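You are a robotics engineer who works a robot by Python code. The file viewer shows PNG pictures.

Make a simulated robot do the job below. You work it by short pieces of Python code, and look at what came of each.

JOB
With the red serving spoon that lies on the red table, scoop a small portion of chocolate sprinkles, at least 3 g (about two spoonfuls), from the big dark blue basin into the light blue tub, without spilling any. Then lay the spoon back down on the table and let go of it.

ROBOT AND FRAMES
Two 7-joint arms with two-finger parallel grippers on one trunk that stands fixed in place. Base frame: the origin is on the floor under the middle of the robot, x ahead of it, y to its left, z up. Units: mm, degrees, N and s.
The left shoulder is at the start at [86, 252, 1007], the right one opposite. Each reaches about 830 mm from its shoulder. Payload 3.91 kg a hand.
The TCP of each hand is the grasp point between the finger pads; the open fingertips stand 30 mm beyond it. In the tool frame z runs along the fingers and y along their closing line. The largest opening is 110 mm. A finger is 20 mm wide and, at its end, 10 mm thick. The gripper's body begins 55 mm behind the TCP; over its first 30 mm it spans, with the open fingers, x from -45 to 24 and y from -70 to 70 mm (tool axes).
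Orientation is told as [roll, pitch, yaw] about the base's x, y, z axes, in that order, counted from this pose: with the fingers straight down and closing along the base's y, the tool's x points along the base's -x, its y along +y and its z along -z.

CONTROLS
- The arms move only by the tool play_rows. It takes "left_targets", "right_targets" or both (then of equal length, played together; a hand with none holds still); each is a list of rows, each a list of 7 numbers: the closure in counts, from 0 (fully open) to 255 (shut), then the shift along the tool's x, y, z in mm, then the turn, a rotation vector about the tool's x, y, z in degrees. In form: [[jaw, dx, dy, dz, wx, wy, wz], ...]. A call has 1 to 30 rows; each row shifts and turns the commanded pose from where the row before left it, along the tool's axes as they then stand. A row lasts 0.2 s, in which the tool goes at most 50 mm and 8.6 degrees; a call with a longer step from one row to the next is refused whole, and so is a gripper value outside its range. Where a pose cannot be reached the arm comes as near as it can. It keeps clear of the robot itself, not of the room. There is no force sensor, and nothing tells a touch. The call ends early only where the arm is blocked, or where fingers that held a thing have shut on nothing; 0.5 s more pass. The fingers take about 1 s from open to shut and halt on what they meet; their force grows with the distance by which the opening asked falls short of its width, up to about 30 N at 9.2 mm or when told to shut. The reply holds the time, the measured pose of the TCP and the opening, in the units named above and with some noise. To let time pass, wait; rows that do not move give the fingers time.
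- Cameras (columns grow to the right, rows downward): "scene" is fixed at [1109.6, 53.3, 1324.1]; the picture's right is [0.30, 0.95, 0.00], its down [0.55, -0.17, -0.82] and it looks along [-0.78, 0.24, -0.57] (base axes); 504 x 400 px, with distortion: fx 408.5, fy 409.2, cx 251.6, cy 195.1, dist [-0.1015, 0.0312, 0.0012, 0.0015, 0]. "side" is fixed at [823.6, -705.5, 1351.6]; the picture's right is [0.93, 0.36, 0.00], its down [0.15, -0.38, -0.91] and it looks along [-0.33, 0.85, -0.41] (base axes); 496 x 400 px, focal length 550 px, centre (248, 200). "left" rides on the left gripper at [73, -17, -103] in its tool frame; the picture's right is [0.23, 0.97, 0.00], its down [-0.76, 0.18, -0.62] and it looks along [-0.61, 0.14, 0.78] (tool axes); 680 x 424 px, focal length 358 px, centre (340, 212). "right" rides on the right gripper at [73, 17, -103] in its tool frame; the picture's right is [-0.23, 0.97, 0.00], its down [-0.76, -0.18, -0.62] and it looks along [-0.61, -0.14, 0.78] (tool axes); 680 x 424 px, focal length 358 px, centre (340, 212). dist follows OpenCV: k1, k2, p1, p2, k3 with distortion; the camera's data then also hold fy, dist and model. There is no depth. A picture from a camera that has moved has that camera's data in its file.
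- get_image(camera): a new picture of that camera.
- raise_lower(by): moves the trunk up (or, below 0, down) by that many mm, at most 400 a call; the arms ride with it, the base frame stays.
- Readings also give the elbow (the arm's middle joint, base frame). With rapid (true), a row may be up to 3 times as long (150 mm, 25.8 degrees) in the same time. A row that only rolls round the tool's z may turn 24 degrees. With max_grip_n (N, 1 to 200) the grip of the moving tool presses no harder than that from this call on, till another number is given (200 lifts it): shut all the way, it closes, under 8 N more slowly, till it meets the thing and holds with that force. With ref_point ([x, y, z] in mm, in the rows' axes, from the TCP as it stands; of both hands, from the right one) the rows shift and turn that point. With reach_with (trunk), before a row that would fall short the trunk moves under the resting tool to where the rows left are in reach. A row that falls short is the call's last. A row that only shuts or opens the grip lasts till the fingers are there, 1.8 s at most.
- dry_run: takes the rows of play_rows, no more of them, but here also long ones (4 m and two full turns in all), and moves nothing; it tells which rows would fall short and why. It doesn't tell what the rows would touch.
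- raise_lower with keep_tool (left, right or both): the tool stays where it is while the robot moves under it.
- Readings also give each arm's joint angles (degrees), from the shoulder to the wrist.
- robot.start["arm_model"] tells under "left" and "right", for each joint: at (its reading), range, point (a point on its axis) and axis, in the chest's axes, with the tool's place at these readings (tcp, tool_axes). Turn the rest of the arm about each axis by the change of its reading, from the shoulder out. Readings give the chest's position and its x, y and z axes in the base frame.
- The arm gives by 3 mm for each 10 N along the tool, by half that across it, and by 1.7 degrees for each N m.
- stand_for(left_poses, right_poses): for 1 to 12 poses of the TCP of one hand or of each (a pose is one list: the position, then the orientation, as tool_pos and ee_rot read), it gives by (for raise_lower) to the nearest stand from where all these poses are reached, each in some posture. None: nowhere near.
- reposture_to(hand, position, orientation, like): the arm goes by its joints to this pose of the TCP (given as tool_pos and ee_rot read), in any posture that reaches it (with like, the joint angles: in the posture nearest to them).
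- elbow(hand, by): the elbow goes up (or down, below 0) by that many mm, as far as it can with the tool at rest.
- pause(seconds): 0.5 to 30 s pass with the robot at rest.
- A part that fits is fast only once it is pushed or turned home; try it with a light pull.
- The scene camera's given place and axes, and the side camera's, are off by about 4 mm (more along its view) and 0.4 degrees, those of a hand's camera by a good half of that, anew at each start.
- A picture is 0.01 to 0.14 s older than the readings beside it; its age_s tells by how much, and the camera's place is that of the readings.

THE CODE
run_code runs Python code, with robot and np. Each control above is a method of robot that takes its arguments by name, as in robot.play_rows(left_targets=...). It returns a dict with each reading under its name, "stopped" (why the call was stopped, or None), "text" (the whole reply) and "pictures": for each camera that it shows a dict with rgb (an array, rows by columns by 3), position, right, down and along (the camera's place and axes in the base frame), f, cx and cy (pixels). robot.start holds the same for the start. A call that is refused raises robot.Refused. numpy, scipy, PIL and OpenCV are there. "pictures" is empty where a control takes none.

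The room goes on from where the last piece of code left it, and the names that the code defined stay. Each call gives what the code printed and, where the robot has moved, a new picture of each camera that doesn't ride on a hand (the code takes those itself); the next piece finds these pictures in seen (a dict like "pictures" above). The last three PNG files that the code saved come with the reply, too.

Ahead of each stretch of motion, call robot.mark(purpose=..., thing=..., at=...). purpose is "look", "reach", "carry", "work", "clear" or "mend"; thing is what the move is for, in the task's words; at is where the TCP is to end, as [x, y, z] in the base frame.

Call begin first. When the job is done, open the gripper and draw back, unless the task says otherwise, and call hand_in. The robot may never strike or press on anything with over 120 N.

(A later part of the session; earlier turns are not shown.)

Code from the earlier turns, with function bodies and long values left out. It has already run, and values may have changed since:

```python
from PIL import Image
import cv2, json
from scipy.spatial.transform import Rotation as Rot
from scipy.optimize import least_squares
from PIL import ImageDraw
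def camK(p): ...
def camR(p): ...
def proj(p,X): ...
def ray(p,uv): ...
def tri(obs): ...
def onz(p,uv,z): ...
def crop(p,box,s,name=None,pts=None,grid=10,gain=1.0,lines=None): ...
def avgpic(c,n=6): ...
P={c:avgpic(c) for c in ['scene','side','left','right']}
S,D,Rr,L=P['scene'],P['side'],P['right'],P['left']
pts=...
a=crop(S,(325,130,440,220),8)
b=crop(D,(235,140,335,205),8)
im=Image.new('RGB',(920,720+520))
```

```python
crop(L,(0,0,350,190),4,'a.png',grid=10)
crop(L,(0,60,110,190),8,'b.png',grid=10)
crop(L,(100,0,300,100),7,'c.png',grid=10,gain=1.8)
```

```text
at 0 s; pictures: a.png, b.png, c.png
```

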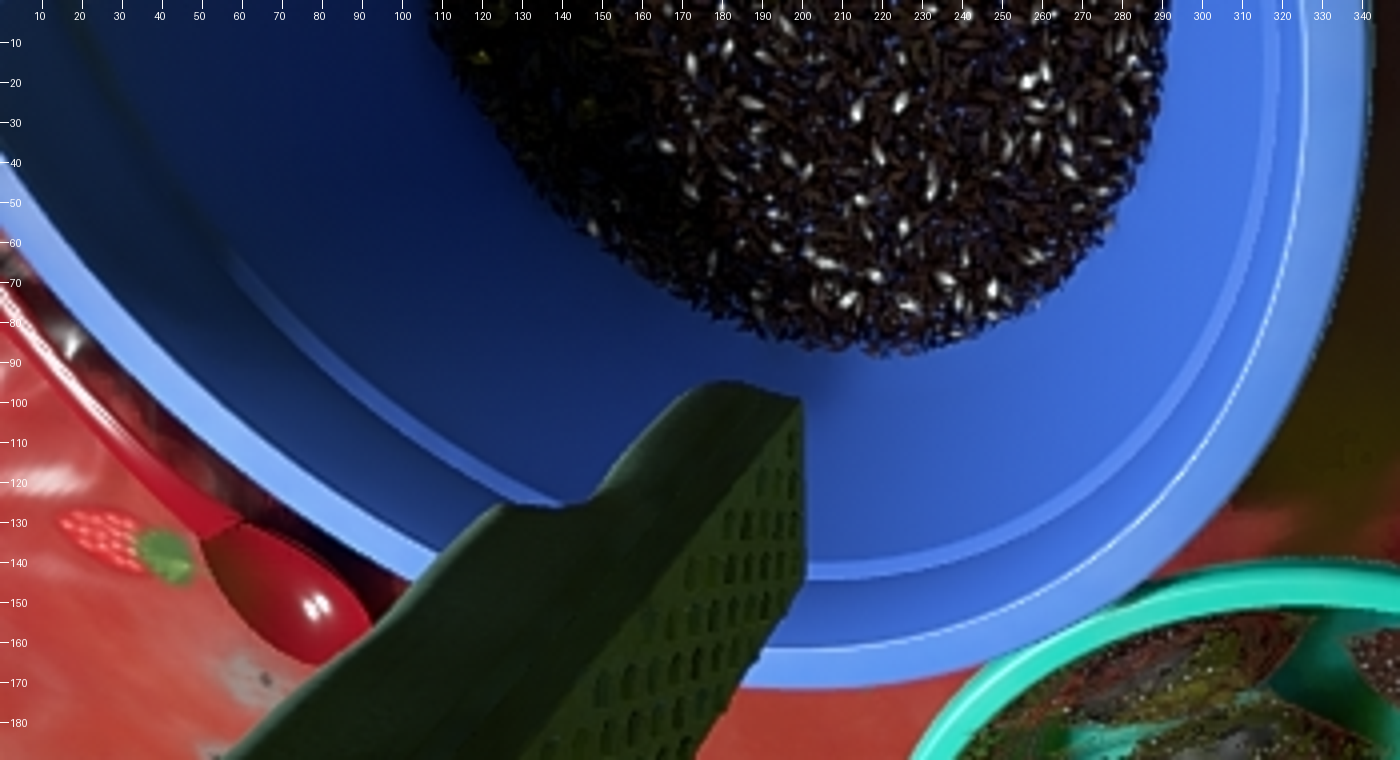

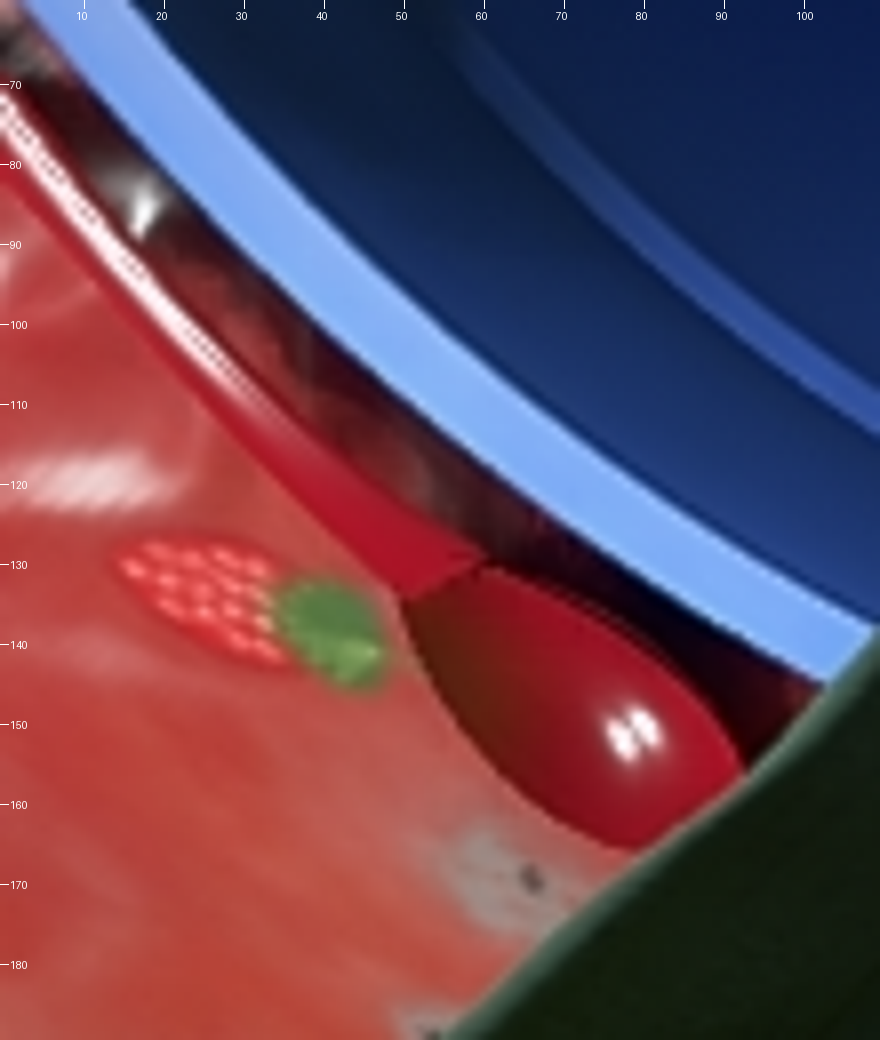

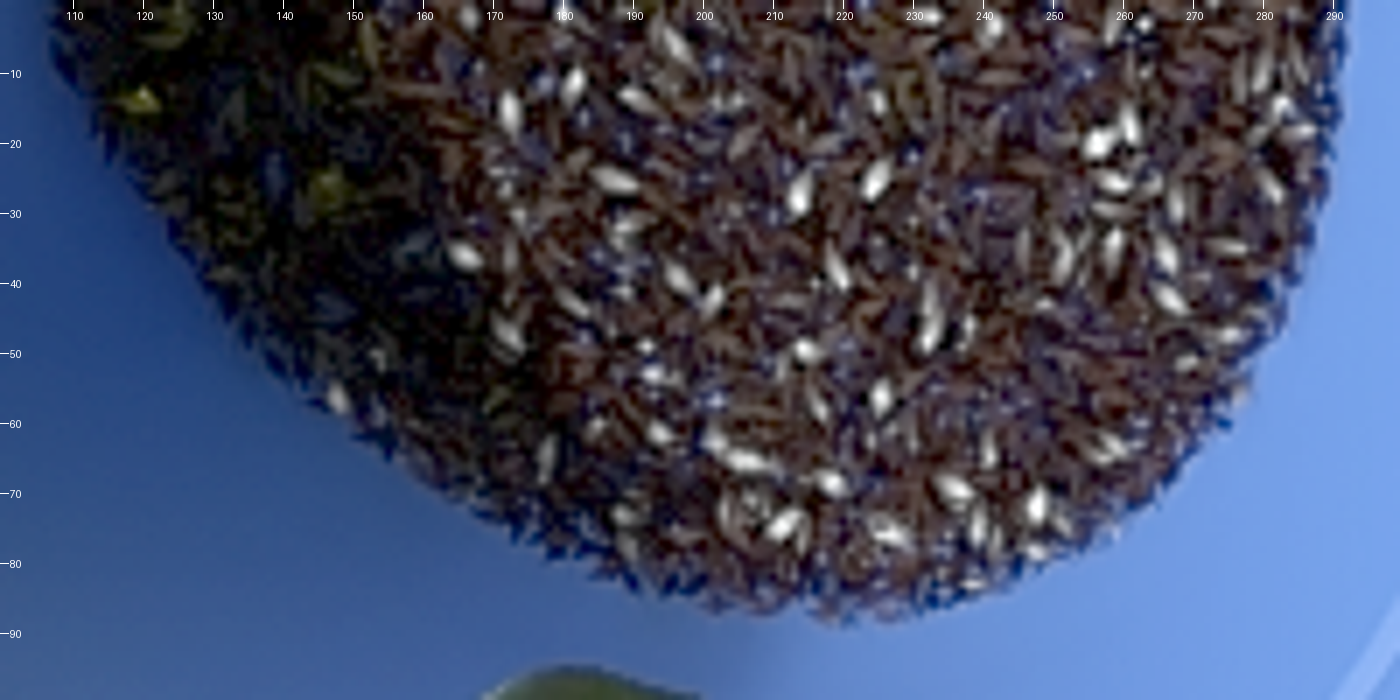

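```python
def cz(box,s,pl,oy=0): # zoomed px -> picture px
    return [((x)/s+box[0]-.5,(y-oy)/s+box[1]-.5) for x,y in pl]
obsP={
'dot1':{'scene':(204,305.7),'side':(295.2,320.8),'right':(418.3,159)},
'dot2':{'scene':(221.2,309.4),'side':(308.4,314.6),'right':(442,164.5)},
'dot3':{'scene':(240.8,328.6),'side':(338.4,314.1),'right':(460.8,193.8)},
'dot4':{'scene':(202.8,353.5),'side':(346.2,341.4),'right':(408.6,220.2),'left':(65.9,169.2)},
'leaf':{'scene':(185,334.7),'side':(317.2,342.8),'right':(388.6,197.5),'left':(40.8,138.8)},
'h_end':{'scene':(151.8,289.8),'side':(243.8,341.3),'right':(337.6,126.5)},
'neckL':{'scene':(201.6,311),'side':(306.6,320),'right':(417.8,179.8),'left':(61,129.6)},
'neckR':{'scene':(196,318.6),'side':(310.3,326.3),'right':(407.3,188.7),'left':(49.3,134.3)},
}
tablepts=['dot1','dot2','dot3','dot4','leaf']
obsC={
'basin_in':{
 'scene':cz((180,135),8,[(143,400),(160,495),(230,590),(350,665),(500,710),(660,727),(820,715),(980,672),(1100,605),(1170,525),(1194,440),(1175,345),(1100,262),(1020,215)]),
 'side':cz((160,170),8,[(112,340),(150,425),(250,492),(400,537),(620,561),(850,543),(1000,500),(1110,430),(1165,330),(1130,248),(1040,185)]),
 'right':cz((440,0),5,[(185,20),(186,140),(203,270),(240,400),(290,505),(660,755),(800,772),(950,762),(1100,732),(1190,705)]),
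 'left':cz((0,0),4,[(10,165),(130,305),(270,435),(420,540),(800,648),(920,638),(1050,590),(1160,500),(1250,350),(1295,200),(1305,50)])},
'spr':{
 'scene':cz((180,135),8,[(355,635),(410,578),(490,540),(580,520),(680,516),(780,527),(870,558),(940,600),(990,655)]),
 'side':cz((160,170),8,[(460,528),(540,508),(650,500),(750,508),(830,528)]),
 'right':cz((440,0),5,[(245,20),(270,120),(330,220),(420,295),(520,328),(640,336),(760,315),(880,270),(1000,200),(1100,120),(1190,45)]),
 'left':cz((100,0),7,[(52,30),(105,150),(190,280),(300,392),(420,485),(560,562),(700,608),(850,622),(1000,590),(1130,520),(1235,410),(1300,280),(1335,140),(1345,20)])},
'tub':{
 'scene':cz((325,130),8,[(125,225),(150,170),(230,120),(370,99),(520,112),(660,155),(770,220),(832,320),(800,385),(720,435),(580,455),(420,435),(280,385),(170,310)]),
 'side':cz((235,140),8,[(90,905),(140,845),(260,803),(400,790),(550,803),(670,848),(715,905),(670,962),(560,1000),(410,1011),(260,998),(140,958)],720),
 'left':cz((350,0),5,[(470,5),(330,80),(200,220),(120,380),(91,570),(125,760),(220,885),(350,953),(500,976),(820,897),(980,785),(1110,625),(1185,450),(1197,270),(1145,115),(1060,20)])},
'basin_step':{
 'scene':cz((180,135),8,[(760,240),(880,268),(1000,315),(1090,380),(1145,460)]),
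 'side':cz((160,170),8,[(450,228),(600,212),(720,217),(850,232),(980,275),(1080,335),(1125,400)]),
 'right':cz((440,0),5,[(450,595),(600,645),(780,657),(950,635),(1100,592),(1190,555)]),
 'left':cz((0,0),4,[(260,295),(380,405),(520,490),(850,572),(1000,540),(1130,450),(1220,320),(1265,160),(1270,30)])},
}
cams=['scene','side','left','right']
def adj(p,x):
    q=dict(p); R=camR(p)@Rot.from_rotvec(np.radians(x[3:6])).as_matrix().T
    q['right'],q['down'],q['along']=R; q['position']=p['position']+x[:3]; return q
pk=list(obsP); ck=list(obsC)
x0=np.r_[np.zeros(24),np.concatenate([tri([(P[c],uv) for c,uv in obsP[k].items()])[0] for k in pk]),
 [470,290,850,135],[470,290,745,85],[480,540,860,95],[470,290,830,130],720]
def unpack(x):
    C={c:adj(P[c],x[6*i:6*i+6]) for i,c in enumerate(cams)}
    X={k:x[24+3*i:27+3*i] for i,k in enumerate(pk)}
    o=24+3*len(pk)
    K={k:x[o+4*i:o+4*i+4] for i,k in enumerate(ck)}
    return C,X,K,x[-1]
def circ(k,n=360):
    a=np.linspace(0,2*np.pi,n); return np.c_[k[0]+k[3]*np.cos(a),k[1]+k[3]*np.sin(a),np.full(n,k[2])]
def cres(p,k,uv):
    uv=np.array(uv); W=onz(p,uv,k[2]); a=np.arctan2(W[:,1]-k[1],W[:,0]-k[0])
    f=lambda a:proj(p,np.c_[k[0]+k[3]*np.cos(a),k[1]+k[3]*np.sin(a),np.full(len(a),k[2])])
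    q=f(a);t=f(a+1e-3)-q;t/=np.linalg.norm(t,axis=1)[:,None]
    d=uv-q; return d[:,0]*t[:,1]-d[:,1]*t[:,0]
def res(x):
    C,X,K,zt=unpack(x);r=[]
    for i,c in enumerate(cams):
        s=1 if i<2 else .6
        r+=list(x[6*i:6*i+3]/(3*s))+list(x[6*i+3:6*i+6]/(.3*s))
    for k in pk:
        for c,uv in obsP[k].items(): r+=list((proj(C[c],X[k])[0]-uv)/(.3 if k in tablepts else .7))
        if k in tablepts: r.append((X[k][2]-zt)/.3)
    for k in ck:
        for c,uv in obsC[k].items(): r+=list(cres(C[c],K[k],uv)/(1.5 if k=='spr' else .7))
    return np.array(r)
sol=least_squares(res,x0)
C,X,K,zt=unpack(sol.x)
print(sol.cost,len(sol.fun),zt);print(sol.x[:24].reshape(4,6).round(2))
for k in X:print(k,X[k].round(1))
for k in K:print(k,K[k].round(1),{c:np.round(np.std(cres(C[c],K[k],uv)),2) for c,uv in obsC[k].items()})
```

```text
47.66067787968549 239 721.6474645675386
[[ 3.27 -2.59  1.74 -0.12  0.17  0.05]
 [-0.82  1.84 -1.11  0.01  0.08 -0.15]
 [ 0.75 -0.59 -1.28 -0.11 -0.13  0.24]
 [-1.63  0.86  1.05 -0.01 -0.08 -0.06]]
dot1 [603.2 114.  722. ]
dot2 [619.8 143.1 721.4]
dot3 [672.8 165.7 721.5]
dot4 [703.2  90.4 721.7]
leaf [656.4  68.1 721.6]
h_end [535.7  23.8 723.7]
neckL [625.9 108.2 735.1]
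neckR [637.   92.7 735.2]
basin_in [420.8 290.6 846.3 140.9] {'scene': np.float64(0.34), 'side': np.float64(0.21), 'right': np.float64(0.22), 'left': np.float64(0.81)}
spr [421.2 290.3 737.  100.3] {'scene': np.float64(0.26), 'side': np.float64(0.15), 'right': np.float64(0.43), 'left': np.float64(0.43)}
tub [431.9 579.4 856.4 100.6] {'scene': np.float64(0.32), 'side': np.float64(0.36), 'left': np.float64(0.79)}
basin_step [421.5 289.7 816.7 133.5] {'scene': np.float64(0.15), 'side': np.float64(0.35), 'right': np.float64(0.36), 'left': np.float64(0.44)}
at 0 s; pictures: none, as the robot has not moved
```

```python
S,D,L,Rr=[C[c] for c in cams]
neck=(X['neckL']+X['neckR'])/2; d=neck-X['h_end']; az=np.degrees(np.arctan2(d[1],d[0])); print(neck,az,np.linalg.norm(d))
rim={
'scene':cz((140,275),11,[(700,397),(760,397),(830,408),(890,430),(935,470),(957,520),(945,575),(905,620),(850,645),(790,650),(730,635),(680,595),(645,540)]),
'side':cz((235,295),10,[(740,232),(790,198),(850,177),(960,182),(1005,205),(1033,250),(1020,290),(970,318),(900,329),(830,325),(780,318)]),
'right':cz((320,110),8,[(820,560),(880,568),(940,590),(990,628),(1015,680),(1000,740),(950,790),(880,813),(810,803),(750,765),(715,710),(702,660)]),
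'left':cz((0,60),8,[(520,572),(590,605),(660,660),(715,720),(742,765),(630,850),(570,828),(505,785),(450,715),(415,650)])}
hand={
'scene':(cz((140,275),11,[(175,153),(240,172),(310,207),(380,248),(460,288),(540,327),(620,370),(665,390)]),cz((140,275),11,[(160,213),(220,243),(300,278),(380,318),(450,358),(520,402),(570,447)])),
'side':(cz((235,295),10,[(130,432),(200,403),(300,368),(400,333),(500,300),(600,274),(690,260)]),cz((235,295),10,[(170,487),(240,462),(320,418),(400,383),(500,350),(600,328),(690,322)])),
'right':(cz((320,110),8,[(230,152),(300,200),(380,265),(460,338),(540,403),(620,462),(700,517),(760,548)]),cz((320,110),8,[(165,190),(225,255),(310,320),(400,390),(480,455),(560,520),(640,585)])),
'left':(cz((0,60),8,[(30,105),(110,205),(200,318),(290,415),(380,490),(450,538)]),cz((0,60),8,[(30,205),(110,300),(200,395),(290,485),(360,555)]))}
def frame(az,o):
    a=np.radians(az); return np.array([o[0],o[1],zt]),np.array([np.cos(a),np.sin(a),0]),np.array([-np.sin(a),np.cos(a),0]),np.array([0,0,1.])
def curve_res(p,W,uv):
    q=proj(p,W);uv=np.array(uv)
    i=np.argmin(((uv[:,None]-q[None])**2).sum(2),1);i=np.clip(i,0,len(q)-2)
    t=q[i+1]-q[i];t/=np.linalg.norm(t,axis=1)[:,None];d=uv-q[i]
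    return d[:,0]*t[:,1]-d[:,1]*t[:,0]
from scipy.interpolate import CubicSpline
sk=np.array([-122,-100,-75,-50,-25,0.])
def spoonW(x):
    o,e1,e2,e3=frame(x[0],neck); o=o+e2*x[1]
    c,h,a,b,tilt,egg=x[2:8]
    t=np.linspace(0,2*np.pi,400); ti=np.radians(tilt)
    u=a*np.cos(t);v=b*np.sin(t)*(1+egg*np.cos(t))
    W=o+np.outer(c+u*np.cos(ti),e1)+np.outer(v,e2)+np.outer(h+u*np.sin(ti),e3)
    s=np.linspace(-125,3,300);hz=CubicSpline(sk,x[8:14])(s);w=CubicSpline(sk,x[14:20])(s)
    HL=o+np.outer(s,e1)+np.outer(w,e2)+np.outer(hz,e3);HR=o+np.outer(s,e1)-np.outer(w,e2)+np.outer(hz,e3)
    return W,HL,HR
def sres(x):
    W,HL,HR=spoonW(x);r=[]
    for c in cams:
        r+=list(curve_res(C[c],W,rim[c]))+list(curve_res(C[c],HL,hand[c][0]))+list(curve_res(C[c],HR,hand[c][1]))
    r+=[(x[8]-2.1)*.5,(x[13]-13.5)*.5]
    return np.array(r)
ss=least_squares(sres,np.r_[az,0,27,18,29,22,10,0,[2,6,10,12,13,13.5],[5,8,7,7,7,9]],loss='soft_l1')
print(ss.x.round(2),np.std(ss.fun))
W=spoonW(ss.x)
crop(S,(140,275,250,355),9,'a.png',lines=[proj(S,w) for w in W])
crop(D,(235,295,355,365),9,'b.png',lines=[proj(D,w) for w in W])
crop(Rr,(320,110,470,230),7,'c.png',lines=[proj(Rr,w) for w in W])
```

```text
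[631.44300812 100.43619595 735.19292682] 38.66351035533919 123.19551311606432
[38.23 -0.25 26.17 14.63 29.87 22.32  1.08  0.18  2.09  4.97  9.92 14.21
 15.29 13.34  3.8   7.37  6.43  6.18  6.77  9.88] 0.39108113326307753
at 0 s; pictures: a.png, b.png, c.png
```

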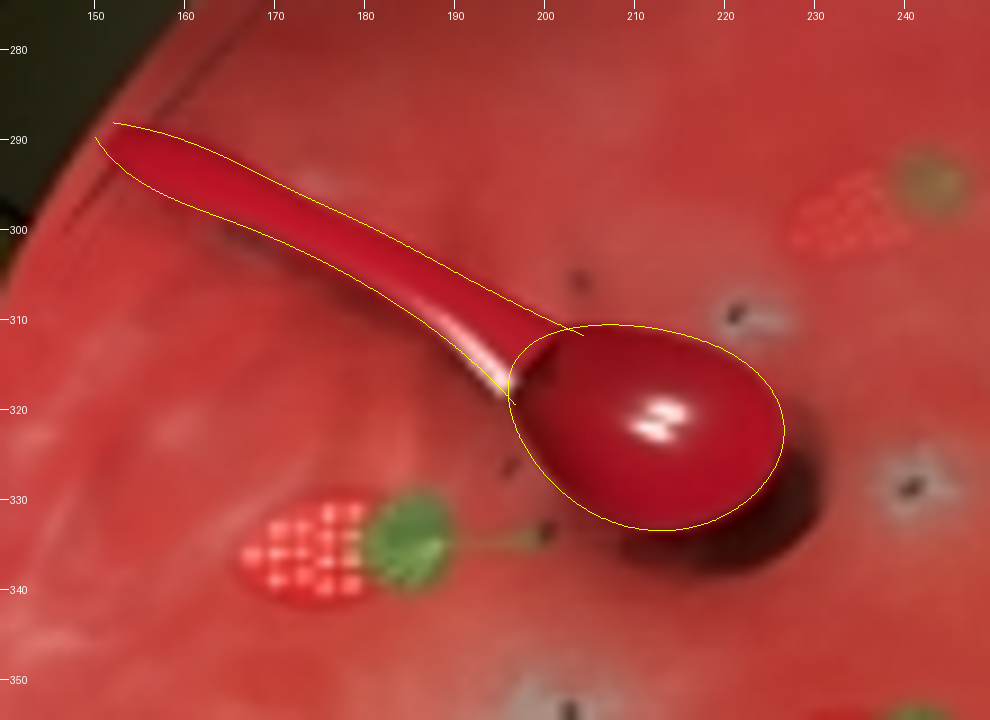

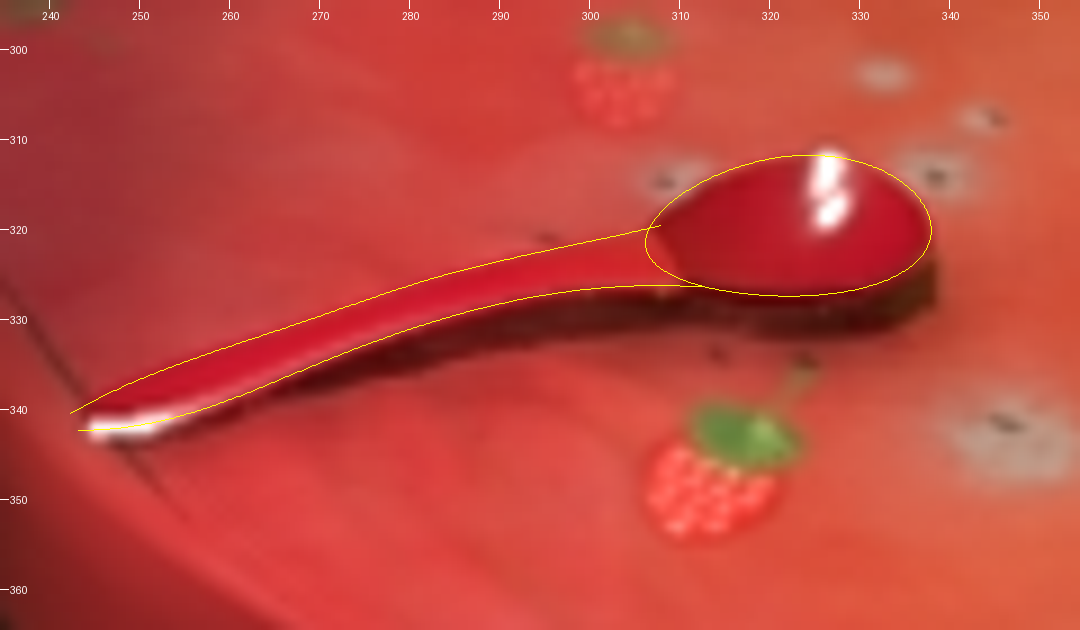

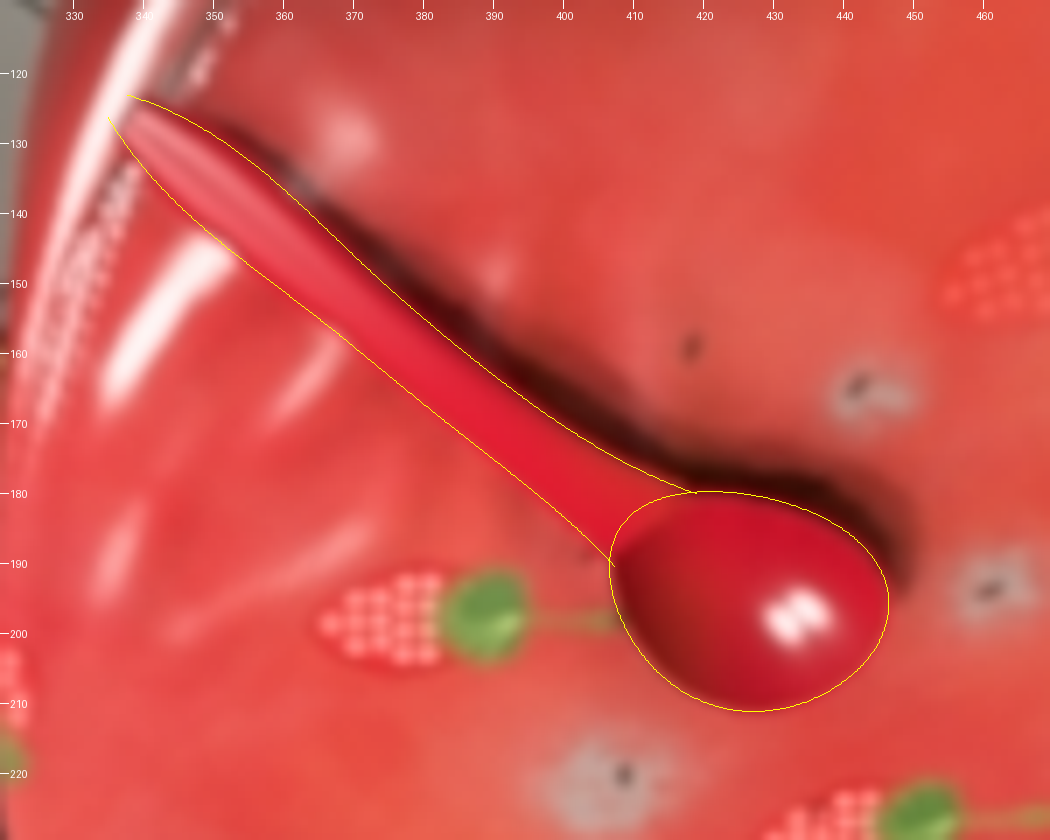

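```python
R0=np.diag([-1.,1,-1])
def toolR(rpy): return Rot.from_euler('xyz',rpy,degrees=True).as_matrix()@R0
def rpy(R): return Rot.from_matrix(R@R0.T).as_euler('xyz',degrees=True)
st=robot.start
pl=np.array(st['left_tool_pos']);Rl=toolR(st['left_ee_rot'])
pr=np.array(st['right_tool_pos']);Rr_=toolR(st['right_ee_rot'])
tp=np.array([[0,0,0],[73,-17,-103]]+[[x,y,30] for x in(-10,10) for y in (-55,55,-65,65)]+[[x,y,z] for x in(-45,24) for y in(-70,70) for z in(-55,-85)]+[[0,0,-190]])
crop(D,(190,0,310,120),9,'a.png',pts=proj(D,pl+tp@Rl.T),gain=1.4)
crop(S,(280,0,400,100),9,'b.png',pts=proj(S,pl+tp@Rl.T),gain=1.4)
tp2=tp.copy();tp2[1,1]=17
crop(D,(110,90,240,220),8,'c.png',pts=proj(D,pr+tp2@Rr_.T),gain=1.6)
```

```text
at 0 s; pictures: a.png, b.png, c.png
```

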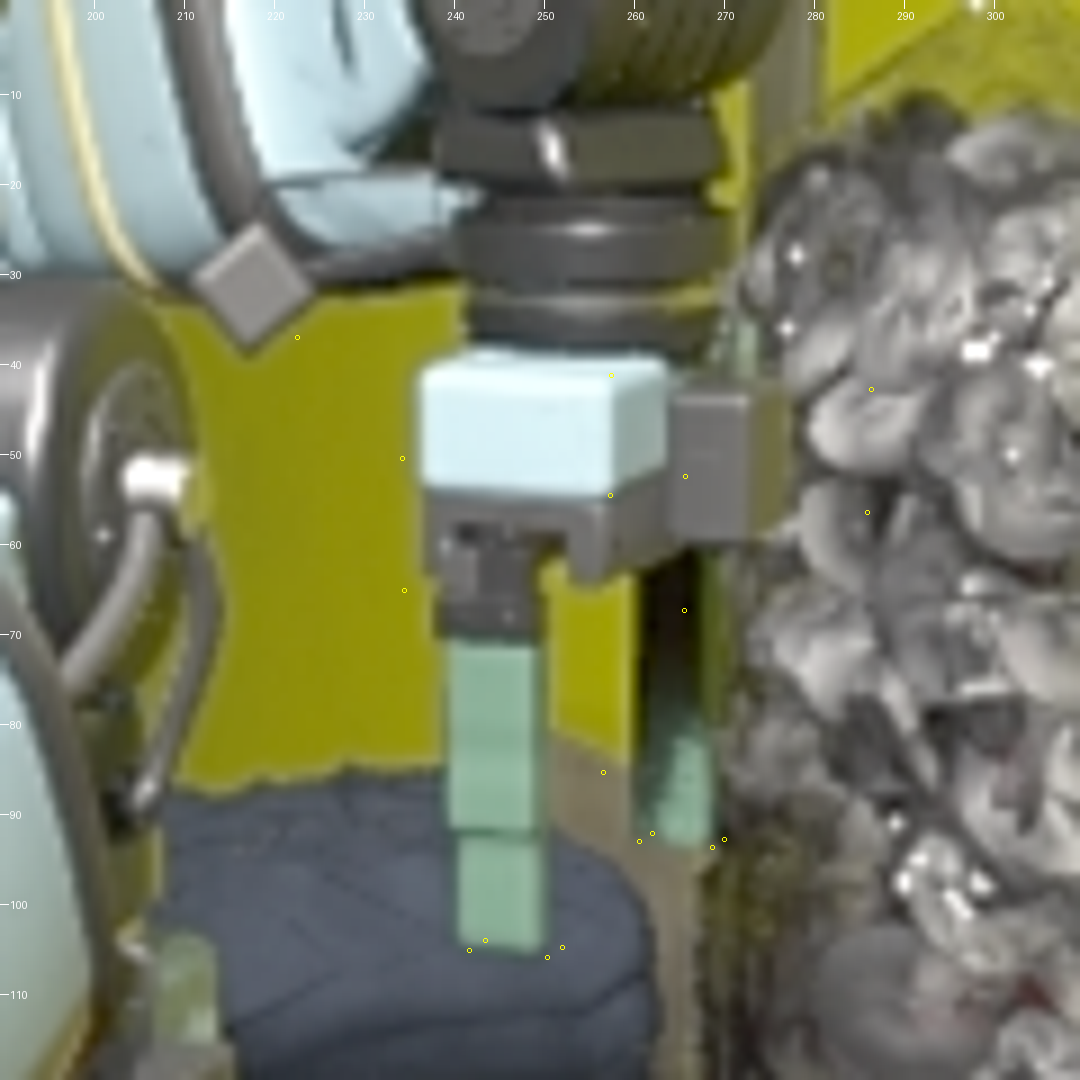

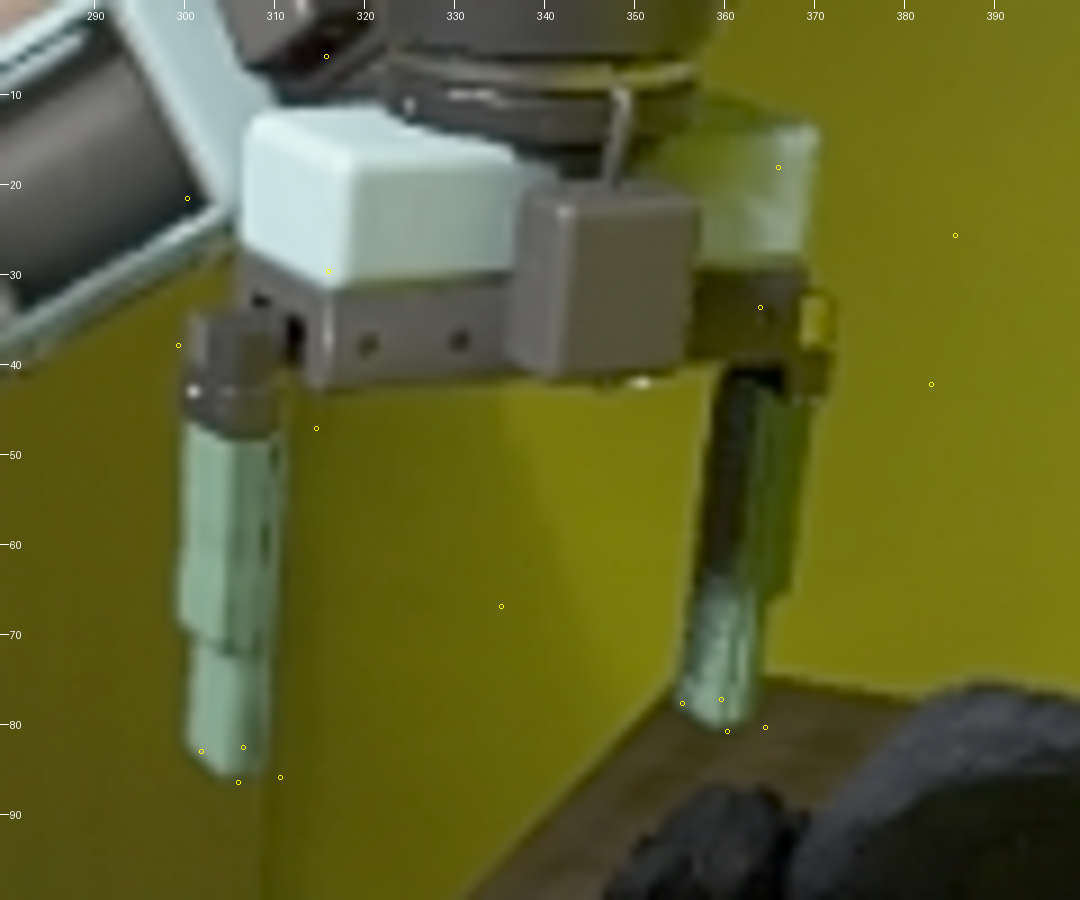

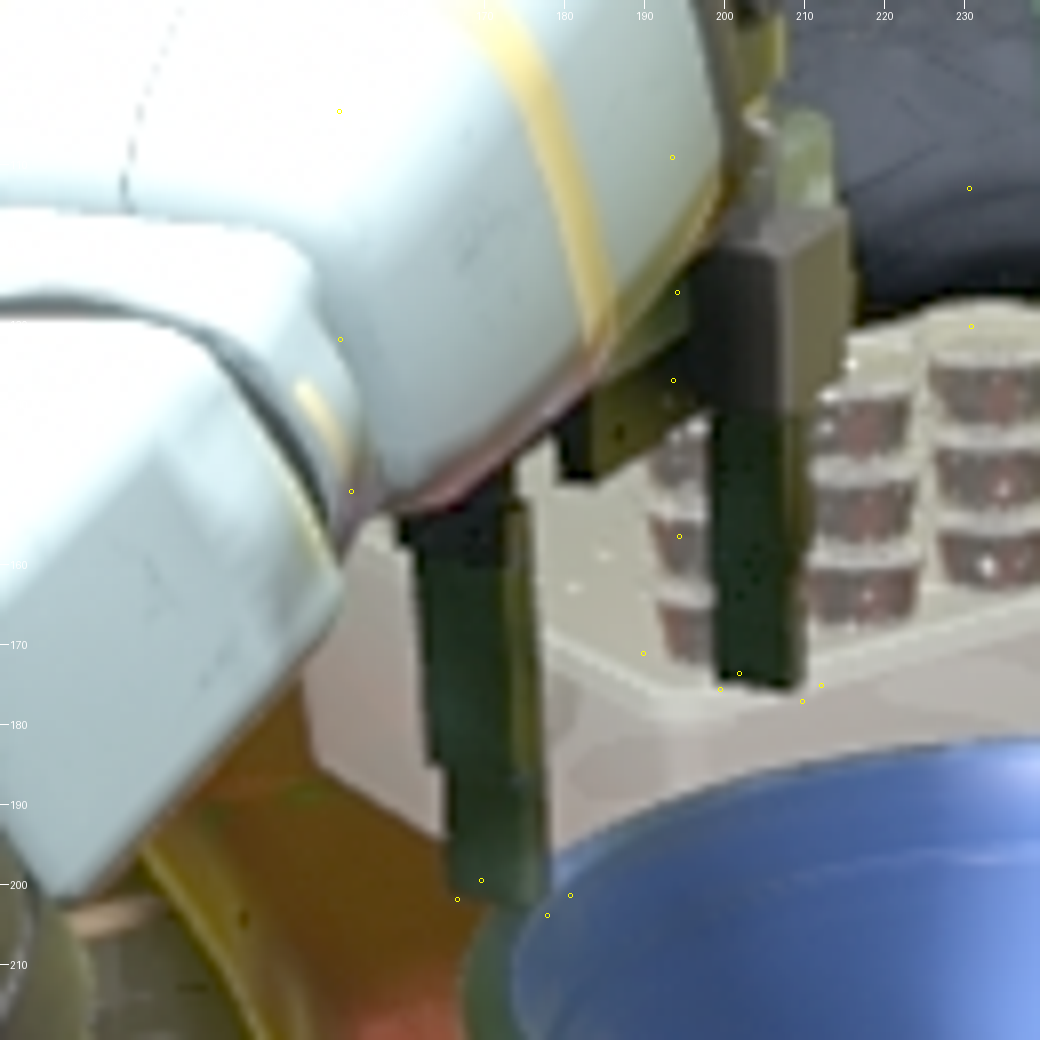

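```python
rs=[robot.get_image(camera='left') for i in range(6)]
print(rs[0]['text']);print([ (r.get('left_tool_pos'),r['pictures']['left']['position']) for r in rs])
print([robot.get_image(camera='right')['pictures']['right']['position'] for i in range(4)])
for c,p0,R_,o in [('left',pl,Rl,{(10,-55,30):(200.3,98.5),(-10,-55,30):(200.8,143.5),(10,55,30):(475,159.5),(-10,55,30):(455.5,196)}),('right',pr,Rr_,{(10,55,30):(476,106.5),(-10,55,30):(475.7,149.5),(10,-55,30):(205,165.5),(-10,-55,30):(225.5,203)})]:
    for k,v in o.items(): print(c,k,(proj(P[c],p0+R_@k)[0]-v).round(1),(proj(C[c],p0+R_@k)[0]-v).round(1))
```

```text
taken
[(None, array([ 327.7,  427. , 1182.8])), (None, array([ 327.7,  427. , 1182.8])), (None, array([ 327.7,  427. , 1182.8])), (None, array([ 327.7,  427. , 1182.8])), (None, array([ 327.7,  427. , 1182.8])), (None, array([ 327.7,  427. , 1182.8]))]
[array([ 355.8,   68.4, 1122.1]), array([ 355.8,   68.4, 1122.1]), array([ 355.8,   68.4, 1122.1]), array([ 355.8,   68.4, 1122.1])]
left (10, -55, 30) [4.2 8.1] [5.  6.5]
left (-10, -55, 30) [3.9 7.9] [4.4 6.8]
left (10, 55, 30) [-7.1  2.8] [-4.3  3.1]
left (-10, 55, 30) [-6.8  2.8] [-4.5  3.3]
right (10, 55, 30) [ 4.5 -2.7] [1.5 0.1]
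right (-10, 55, 30) [4.3 0.1] [1.5 2. ]
right (10, -55, 30) [ 7.6 -4.2] [ 8.2 -2.2]
right (-10, -55, 30) [ 6.5 -4.6] [ 6.9 -3.2]
at 0 s; pictures: none, as the robot has not moved
```

```python
pl=np.array([401.5,443.8,1079.5]);pr=np.array([429.0,52.4,1019.6])
def fixpp(p,c):
    q=dict(p)
    if c!='scene': q['cx']=p['cx']-.5;q['cy']=p['cy']-.5
    return q
P0=P; P={c:fixpp(P0[c],c) for c in cams}
fobs=[]
for c,p0,y,dd in [('side',pl,-60,(-1.45,-.55)),('side',pl,60,(-.95,0)),('side',pr,-60,(-1.9,-.9)),('side',pr,60,(-1.4,-1.1)),('scene',pl,-60,(-1.45,-.55)),('scene',pl,60,(-1,-.3))]:
    pold=np.array(st['left_tool_pos'] if p0 is pl else st['right_tool_pos'])
    fobs.append((c,p0+R0@[0,y,30],proj(C[c],pold+R0@[0,y,30])[0]+dd+np.array([0,.3]),.5))
for c,p0,o in [('left',pl,{(9.7,-55,29.7):(200.3,98.5),(-9.7,-55,29.7):(200.8,143.5),(9.7,55,29.7):(475,159.5),(-9.7,55,29.7):(455.5,196)}),('right',pr,{(9.7,55,29.7):(476,106.5),(-9.7,55,29.7):(475.7,149.5),(9.7,-55,29.7):(205,165.5),(-9.7,-55,29.7):(225.5,203)})]:
    for k,v in o.items(): fobs.append((c,p0+R0@k,np.array(v),1.5))
def res2(x):
    C,X,K,zt=unpack(x)
    return np.r_[res(x),np.concatenate([(proj(C[c],W)[0]-uv)/s for c,W,uv,s in fobs])]
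sol2=least_squares(res2,sol.x)
C,X,K,zt=unpack(sol2.x)
cov=np.linalg.inv(sol2.jac.T@sol2.jac)
print(sol2.cost,len(sol2.fun),zt,np.sqrt(cov[-1,-1]));print(sol2.x[:24].reshape(4,6).round(2))
for k in X:print(k,X[k].round(1))
for k in K:print(k,K[k].round(1))
print(sol2.fun[-28:].round(1))
S,D,L,Rr=[C[c] for c in cams]
neck=(X['neckL']+X['neckR'])/2
ss=least_squares(sres,ss.x,loss='soft_l1');print(neck,ss.x.round(2))
# outer silhouette of the basin -> profile
silS=cz((180,135),8,[(262,720),(310,800),(370,875),(440,928),(540,965),(660,980),(790,968),(900,930),(990,840),(1040,770)])
silD=cz((160,170),8,[(195,560),(240,660),(290,750),(345,810),(420,855),(520,883),(640,893),(760,883),(870,850),(950,800),(1010,715),(1055,630),(1085,555)])
bc=K['basin_in'][:2]
zs=np.array([722,724,727,730,735,740,750,760,780,800,815])
for p,sil in [(S,silS),(D,silD)]:
    rr=np.array([np.linalg.norm(onz(p,sil,z)[:,:2]-bc,axis=1) for z in zs]);print(rr.min(1).round(1))
```

```text
62.457344224809304 267 720.342161417244 0.9092688475233954
[[ 5.68 -1.29  2.26 -0.07  0.09  0.12]
 [ 1.12  1.39 -3.51  0.17  0.04 -0.09]
 [ 3.02  0.3  -3.02 -0.14 -0.11  0.23]
 [-0.41  1.17 -1.99  0.15 -0.19 -0.14]]
dot1 [605.5 115.4 720.7]
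dot2 [622.1 144.5 720.1]
dot3 [675.1 167.1 720.3]
dot4 [705.6  91.9 720.3]
leaf [658.7  69.4 720.3]
h_end [537.9  25.3 721.9]
neckL [628.1 109.5 733.8]
neckR [639.3  94.1 733.9]
basin_in [422.7 291.7 845.1 141.1]
spr [423.5 291.6 735.8 100.3]
tub [434.  580.1 855.9 100.4]
basin_step [423.6 291.  815.7 133.5]
[ 0.3 -0.5 -0.5 -1.3  0.6  0.4  0.   1.1  1.  -1.  -0.1 -1.3  0.9  0.2
  0.7  0.6 -0.8 -0.6 -1.  -0.5 -0.9  0.1 -0.7  1.   0.9 -0.4  0.2 -1.4]
[633.70332909 101.80599332 733.84648167] [38.18 -0.25 26.17 14.63 29.89 22.32  1.11  0.18  2.04  4.33  9.82 14.1
 15.21 13.32  3.66  7.36  6.4   6.2   6.78  9.92]
[ 95.9  98.  100.9 102.  104.1 106.4 111.  114.3 122.7 133.7 144.2]
[ 95.1  97.6 100.2 102.  104.4 106.5 111.7 114.4 122.3 129.1 140.6]
at 0 s; pictures: none, as the robot has not moved
```

```python
bc=np.array([423.2,291.5]); tc=np.array([434.,580.1]); zt=720.3
AZ=38.2
def sp_R(phi,theta,roll=0):
    # spoon frame: x toward tip, z bowl normal ; theta = tip down
    return Rot.from_euler('ZYX',[phi,theta,roll],degrees=True).as_matrix()
def T(R,p):
    M=np.eye(4);M[:3,:3]=R;M[:3,3]=p;return M
# spoon frame origin: neck point, on the table plane
o,e1,e2,e3=frame(AZ,neck); o=o+e2*ss.x[1]; o[2]=zt
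Tsp0=T(sp_R(AZ,0),o)
hz=CubicSpline(sk,ss.x[8:14]); hw=CubicSpline(sk,ss.x[14:20])
TIP=np.array([56,0,15.2])
def grasp_T(beta,s=-62,clear=3.0):
    R=sp_R(0,-beta)@R0; b=np.radians(beta)
    ztcp=clear+30*np.cos(b)+10*abs(np.sin(b))
    dist=(ztcp-hz(s))/np.cos(b)
    return T(R,np.array([s,0,hz(s)])-R[:,2]*dist)
def sp_T(tip,phi,theta,roll=0):
    R=sp_R(phi,theta,roll); return T(R,np.array(tip)-R@TIP)
def rows_from(T0,Ts,jaw):
    rows=[];jaw=np.broadcast_to(jaw,len(Ts))
    for Ti,j in zip(Ts,jaw):
        d=np.linalg.inv(T0)@Ti
        rows.append([float(j)]+[float(v) for v in d[:3,3]]+[float(v) for v in Rot.from_matrix(d[:3,:3]).as_rotvec(degrees=True)]);T0=Ti
    return rows
def dirv(phi): return np.array([np.cos(np.radians(phi)),np.sin(np.radians(phi))])
def up(Tm,z):
    M=Tm.copy();M[2,3]+=z;return M
TL=T(R0,pl);TR=T(R0,pr)
TRa=T(R0,[400,-260,1020])
def test(beta,pb,pt,dump=85):
    G=grasp_T(beta);Tg=Tsp0@G
    B=lambda r,z,th:sp_T([*(bc+r*dirv(pb)),z],pb,th)@G
    U=lambda r,z,th:sp_T([*(tc+r*dirv(pt)),z],pt,th)@G
    Ts=[TL,up(Tg,150),Tg,up(Tg,150),B(0,880,30),B(-10,726,45),B(85,726,30),B(90,760,10),B(90,890,0),U(20,890,0),U(20,820,35),U(0,790,60),U(-10,790,dump),U(0,880,45)]
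    r=robot.dry_run(left_targets=rows_from(TL,Ts,0),right_targets=rows_from(TR,[TRa]*len(Ts),0))
    return r
r=test(25,90,90);print(r)
```

```text
{'stopped': None, 'text': 'left hand would fall short: row 2, 3, 4, 5 (row 2: joint 2 at its end (1 is at the shoulder); short by 123.0 mm and 12.0 degrees; another posture of the arm reaches the last pose; with reach_with the robot looks for a place from which the rows are in reach)', 'left hand would fall short': 'row 2, 3, 4, 5 (row 2: joint 2 at its end (1 is at the shoulder); short by 123.0 mm and 12.0 degrees; another posture of the arm reaches the last pose; with reach_with the robot looks for a place from which the rows are in reach)', 'pictures': {}}
at 0 s; pictures: scene, side
```

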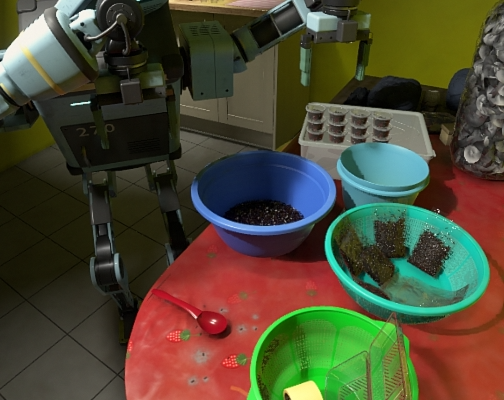

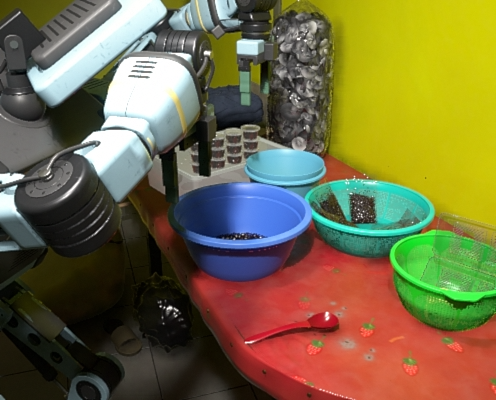

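```python
AM=st['arm_model']
def chestT(r): return T(np.array(r['chest axes']).T,np.array(r['chest position']))
TC=chestT(st);TC[1,3]=0
def rod(a,t):
    Kx=np.array([[0,-a[2],a[1]],[a[2],0,-a[0]],[-a[1],a[0],0]]);return np.eye(3)+np.sin(t)*Kx+(1-np.cos(t))*Kx@Kx
MM={h:dict(at=np.array(AM[h]['at']),pt=np.array(AM[h]['point']),ax=np.array([a/np.linalg.norm(a) for a in np.array(AM[h]['axis'])]),rg=np.array(AM[h]['range']),Tt=T(Rot.from_matrix(np.array(AM[h]['tool_axes']).T).as_matrix(),AM[h]['tcp'])) for h in AM}
def fk(h,q,full=False,TC_=None):
    m=MM[h];M=(TC if TC_ is None else TC_).copy();ps=[];axs=[]
    for i in range(7):
        ps.append(M[:3,:3]@m['pt'][i]+M[:3,3]);axs.append(M[:3,:3]@m['ax'][i])
        R=rod(m['ax'][i],np.radians(q[i]-m['at'][i]));M=M@T(R,m['pt'][i]-R@m['pt'][i])
    M=M@m['Tt']
    return (M,np.array(ps),np.array(axs)) if full else M
print(fk('left',MM['left']['at']).round(2),fk('left',MM['left']['at'],True)[1].round(0))
def ik(h,Tg,q0,wl=0.0,it=60,TC_=None):
    q=np.array(q0,float);m=MM[h];mid=m['rg'].mean(1);half=(m['rg'][:,1]-m['rg'][:,0])/2
    for k in range(it):
        M,ps,axs=fk(h,q,True,TC_)
        e=np.r_[(Tg[:3,3]-M[:3,3])/300,Rot.from_matrix(Tg[:3,:3]@M[:3,:3].T).as_rotvec()]
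        J=np.r_[np.cross(axs,M[:3,3]-ps).T/300,axs.T]
        Jp=J.T@np.linalg.inv(J@J.T+1e-4*np.eye(6))
        u=(q-mid)/half; g=-wl*np.sign(u)*np.abs(u)**7
        dq=Jp@e+(np.eye(7)-Jp@J)@g*(k<it-5)
        dq*=min(1,.25/np.abs(dq).max()) if np.abs(dq).max()>0 else 1
        q=np.clip(q+np.degrees(dq),m['rg'][:,0],m['rg'][:,1])
        if wl==0 and np.linalg.norm(e)<1e-5:break
    return q,np.linalg.norm(e)*300
np.set_printoptions(suppress=True,linewidth=160)
def keyposes(beta,pb,pt,dump=85):
    G=grasp_T(beta);Tg=Tsp0@G
    B=lambda r,z,th:sp_T([*(bc+r*dirv(pb)),z],pb,th)@G
    U=lambda r,z,th:sp_T([*(tc+r*dirv(pt)),z],pt,th)@G
    return [up(Tg,150),Tg,up(Tg,150),B(0,880,30),B(-10,726,45),B(85,726,30),B(90,760,10),B(90,890,0),U(20,890,0),U(20,820,35),U(0,790,60),U(-10,790,dump),U(0,880,45)]
for beta,pb,pt in [(25,90,90),(15,90,100)]:
    q=np.array([110,10,-70,70,90,-90,0.])
    for q in [np.array([110,10,70,70,-90,-90,0.]),np.array([110,10,70,70,90,90,0.]),np.array([110,10,-70,70,90,-90,0.])]:
        print(beta,pb,pt)
        for Ti in keyposes(beta,pb,pt):
            q,e=ik('left',Ti,q,wl=.05);ps=fk('left',q,True)[1];print(q.round(0),round(e,1),ps[3].round(0),ps[5].round(0))
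    break
```

```text
[[-1.00000e+00 -0.00000e+00  0.00000e+00  4.01530e+02]
 [-0.00000e+00  1.00000e+00  0.00000e+00  4.43800e+02]
 [-0.00000e+00  0.00000e+00 -1.00000e+00  1.07906e+03]
 [ 0.00000e+00  0.00000e+00  0.00000e+00  1.00000e+00]] [[  86.  182. 1007.]
 [  86.  252. 1007.]
 [  91.  342. 1051.]
 [ 129.  544. 1164.]
 [ 221.  529. 1208.]
 [ 401.  444. 1269.]
 [ 401.  444. 1214.]]
25 90 90
[  85.  -23.  -11.   91.  -45. -115.   34.] 113.6 [337. 117. 833.] [ 534.   54. 1061.]
[  70.  -18.  -24.   89.  -25. -115.   55.] 0.6 [286. 139. 765.] [514.   7. 927.]
[  85.  -23.  -11.   91.  -45. -115.   34.] 113.6 [337. 117. 833.] [ 534.   54. 1061.]
[ 106.  -23.   24.  124. -121. -115.    8.] 328.5 [389. 133. 930.] [ 385.  293. 1194.]
[  95.  -23.   42.  138.  -97. -115.   13.] 351.6 [369. 140. 869.] [ 340.  362. 1082.]
[  85.  -23.   39.  131.  -80. -115.   17.] 224.3 [340. 139. 822.] [ 387.  355. 1037.]
[  65.  -23.   12.  128.  -74. -115.   34.] 147.5 [264. 127. 753.] [421. 240. 993.]
[  79.  -23.    5.  124.  -98. -115.   21.] 160.0 [321. 125. 806.] [ 427.  206. 1084.]
[  99.  -20.   46.  118.  -83. -106.    4.] 0.0 [383. 158. 886.] [ 434.  391. 1081.]
[ 140.   -9.   91.  100. -105.  -99.   -1.] 0.0 [ 409.  231. 1093.] [ 434.  539. 1096.]
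[ 153.   12.  109.   81. -118. -107.    6.] 0.0 [ 375.  349. 1145.] [ 434.  642. 1066.]
[ 161.   43.  140.   52. -138. -115.   29.] 18.9 [ 288.  493. 1122.] [ 434.  743. 1015.]
[ 157.   -3.   98.   90. -119. -104.    7.] 0.0 [ 373.  266. 1178.] [ 434.  568. 1163.]
25 90 90
[ 87. -23.   3.  92. 113. 115. 172.] 244.0 [346. 124. 840.] [ 558.  132. 1064.]
[ 68. -23.   4.  92. 120. 106. 172.] 267.0 [277. 124. 765.] [551. 135. 907.]
[ 87. -23.   3.  92. 113. 115. 172.] 244.0 [346. 124. 840.] [ 558.  132. 1064.]
[107. -23.  25. 119.  57. 115. 172.] 308.4 [390. 134. 934.] [ 408.  292. 1198.]
[ 97. -23.  46. 134.  80. 115. 172.] 310.5 [373. 142. 876.] [ 359.  377. 1076.]
[ 89. -23.  44. 129.  95. 115. 172.] 208.7 [352. 141. 837.] [ 392.  373. 1037.]
[ 70. -23.  19. 124.  96. 115. 172.] 229.9 [288. 131. 770.] [ 439.  268. 1001.]
[ 81. -23.   7. 120.  79. 115. 172.] 201.7 [329. 125. 815.] [ 446.  207. 1089.]
[104. -23.  52. 118.  93.  99. 172.] 56.6 [387. 144. 911.] [ 432.  396. 1082.]
[131.  -8.  81. 100.  82. 108. 172.] 28.1 [ 418.  235. 1047.] [ 434.  539. 1096.]
[142.  10.  97.  81.  73. 115. 172.] 53.9 [ 398.  337. 1095.] [ 435.  642. 1067.]
[146.  36. 120.  46.  63. 115. 172.] 185.8 [ 329.  469. 1084.] [ 448.  747. 1022.]
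[143.  -3.  83.  90.  72. 115. 172.] 47.4 [ 403.  265. 1112.] [ 435.  568. 1163.]
25 90 90
[ 136.   13.  -92.   89.   78. -100.  112.] 0.0 [ 411.  298. 1070.] [ 514.    7. 1077.]
[ 124.   12. -102.   89.   66.  -89.  118.] 0.0 [418. 293. 992.] [514.   7. 927.]
[141.  13. -98.  89.  82. -96. 113.] 0.0 [ 407.  296. 1091.] [ 514.    7. 1077.]
[147.  50. -89. 121. 113. -93. 163.] 0.0 [ 306.  487. 1097.] [ 423.  207. 1150.]
[127.  63. -91. 128.  99. -72. 153.] 0.0 [ 265.  534. 1011.] [ 423.  269. 1009.]
[126.  66. -93. 127.  91. -84. 151.] 0.0 [ 247.  545. 1007.] [423. 292. 996.]
[ 130.   52. -100.  127.   85.  -98.  165.] 0.0 [ 314.  496. 1022.] [423. 209. 985.]
[ 154.   44. -108.  124.  102. -105.  165.] 0.0 [ 320.  461. 1122.] [ 423.  173. 1081.]
[ 146.   77. -100.  118.   79. -113.  126.] 0.0 [ 185.  570. 1039.] [ 434.  391. 1081.]
[ 136.   86.  -86.  100.  103. -102.  106.] 0.0 [ 138.  582. 1019.] [ 434.  539. 1096.]
[ 128.   87.  -82.   81.  124. -101.   91.] 0.0 [ 136.  582. 1013.] [ 434.  642. 1066.]
[ 119.   80.  -80.   52.  145. -115.   78.] 0.0 [ 176.  574. 1003.] [ 434.  743. 1015.]
[ 135.   82.  -74.   90.  113. -111.  107.] 0.0 [ 157.  578. 1028.] [ 434.  568. 1163.]
at 0 s; pictures: none, as the robot has not moved
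```

```python
crop(S,(290,90,504,200),6,'a.png')
crop(D,(140,100,340,210),6,'b.png')
# rims of teal and green colanders
def fitc(o,k0):
    s=least_squares(lambda k:np.concatenate([cres(p,k,uv) for p,uv in o]),k0);return s.x.round(1),np.std(s.fun).round(2)
f3=lambda l:[(x/3-.5,y/3-.5) for x,y in l]
print('teal',fitc([(S,f3([(975,740),(1040,635),(1170,608),(1330,650),(1440,735),(1468,820),(1400,915),(1250,945),(1100,895),(1010,820)])),(D,f3([(918,590),(1000,545),(1100,538),(1230,562),(1305,635),(1230,690),(1100,703),(980,672)]))],[650,450,820,150]))
print('green',fitc([(S,f3([(750,1110),(800,990),(960,918),(1100,950),(1250,1150)])),(D,f3([(1170,770),(1220,712),(1400,712),(1230,845),(1330,880)]))],[850,200,830,120]))
```

```text
teal (array([667.5, 487.3, 814.6, 149.4]), np.float64(0.92))
green (array([858.2, 242.6, 832.6, 109.7]), np.float64(0.71))
at 0 s; pictures: a.png, b.png
```

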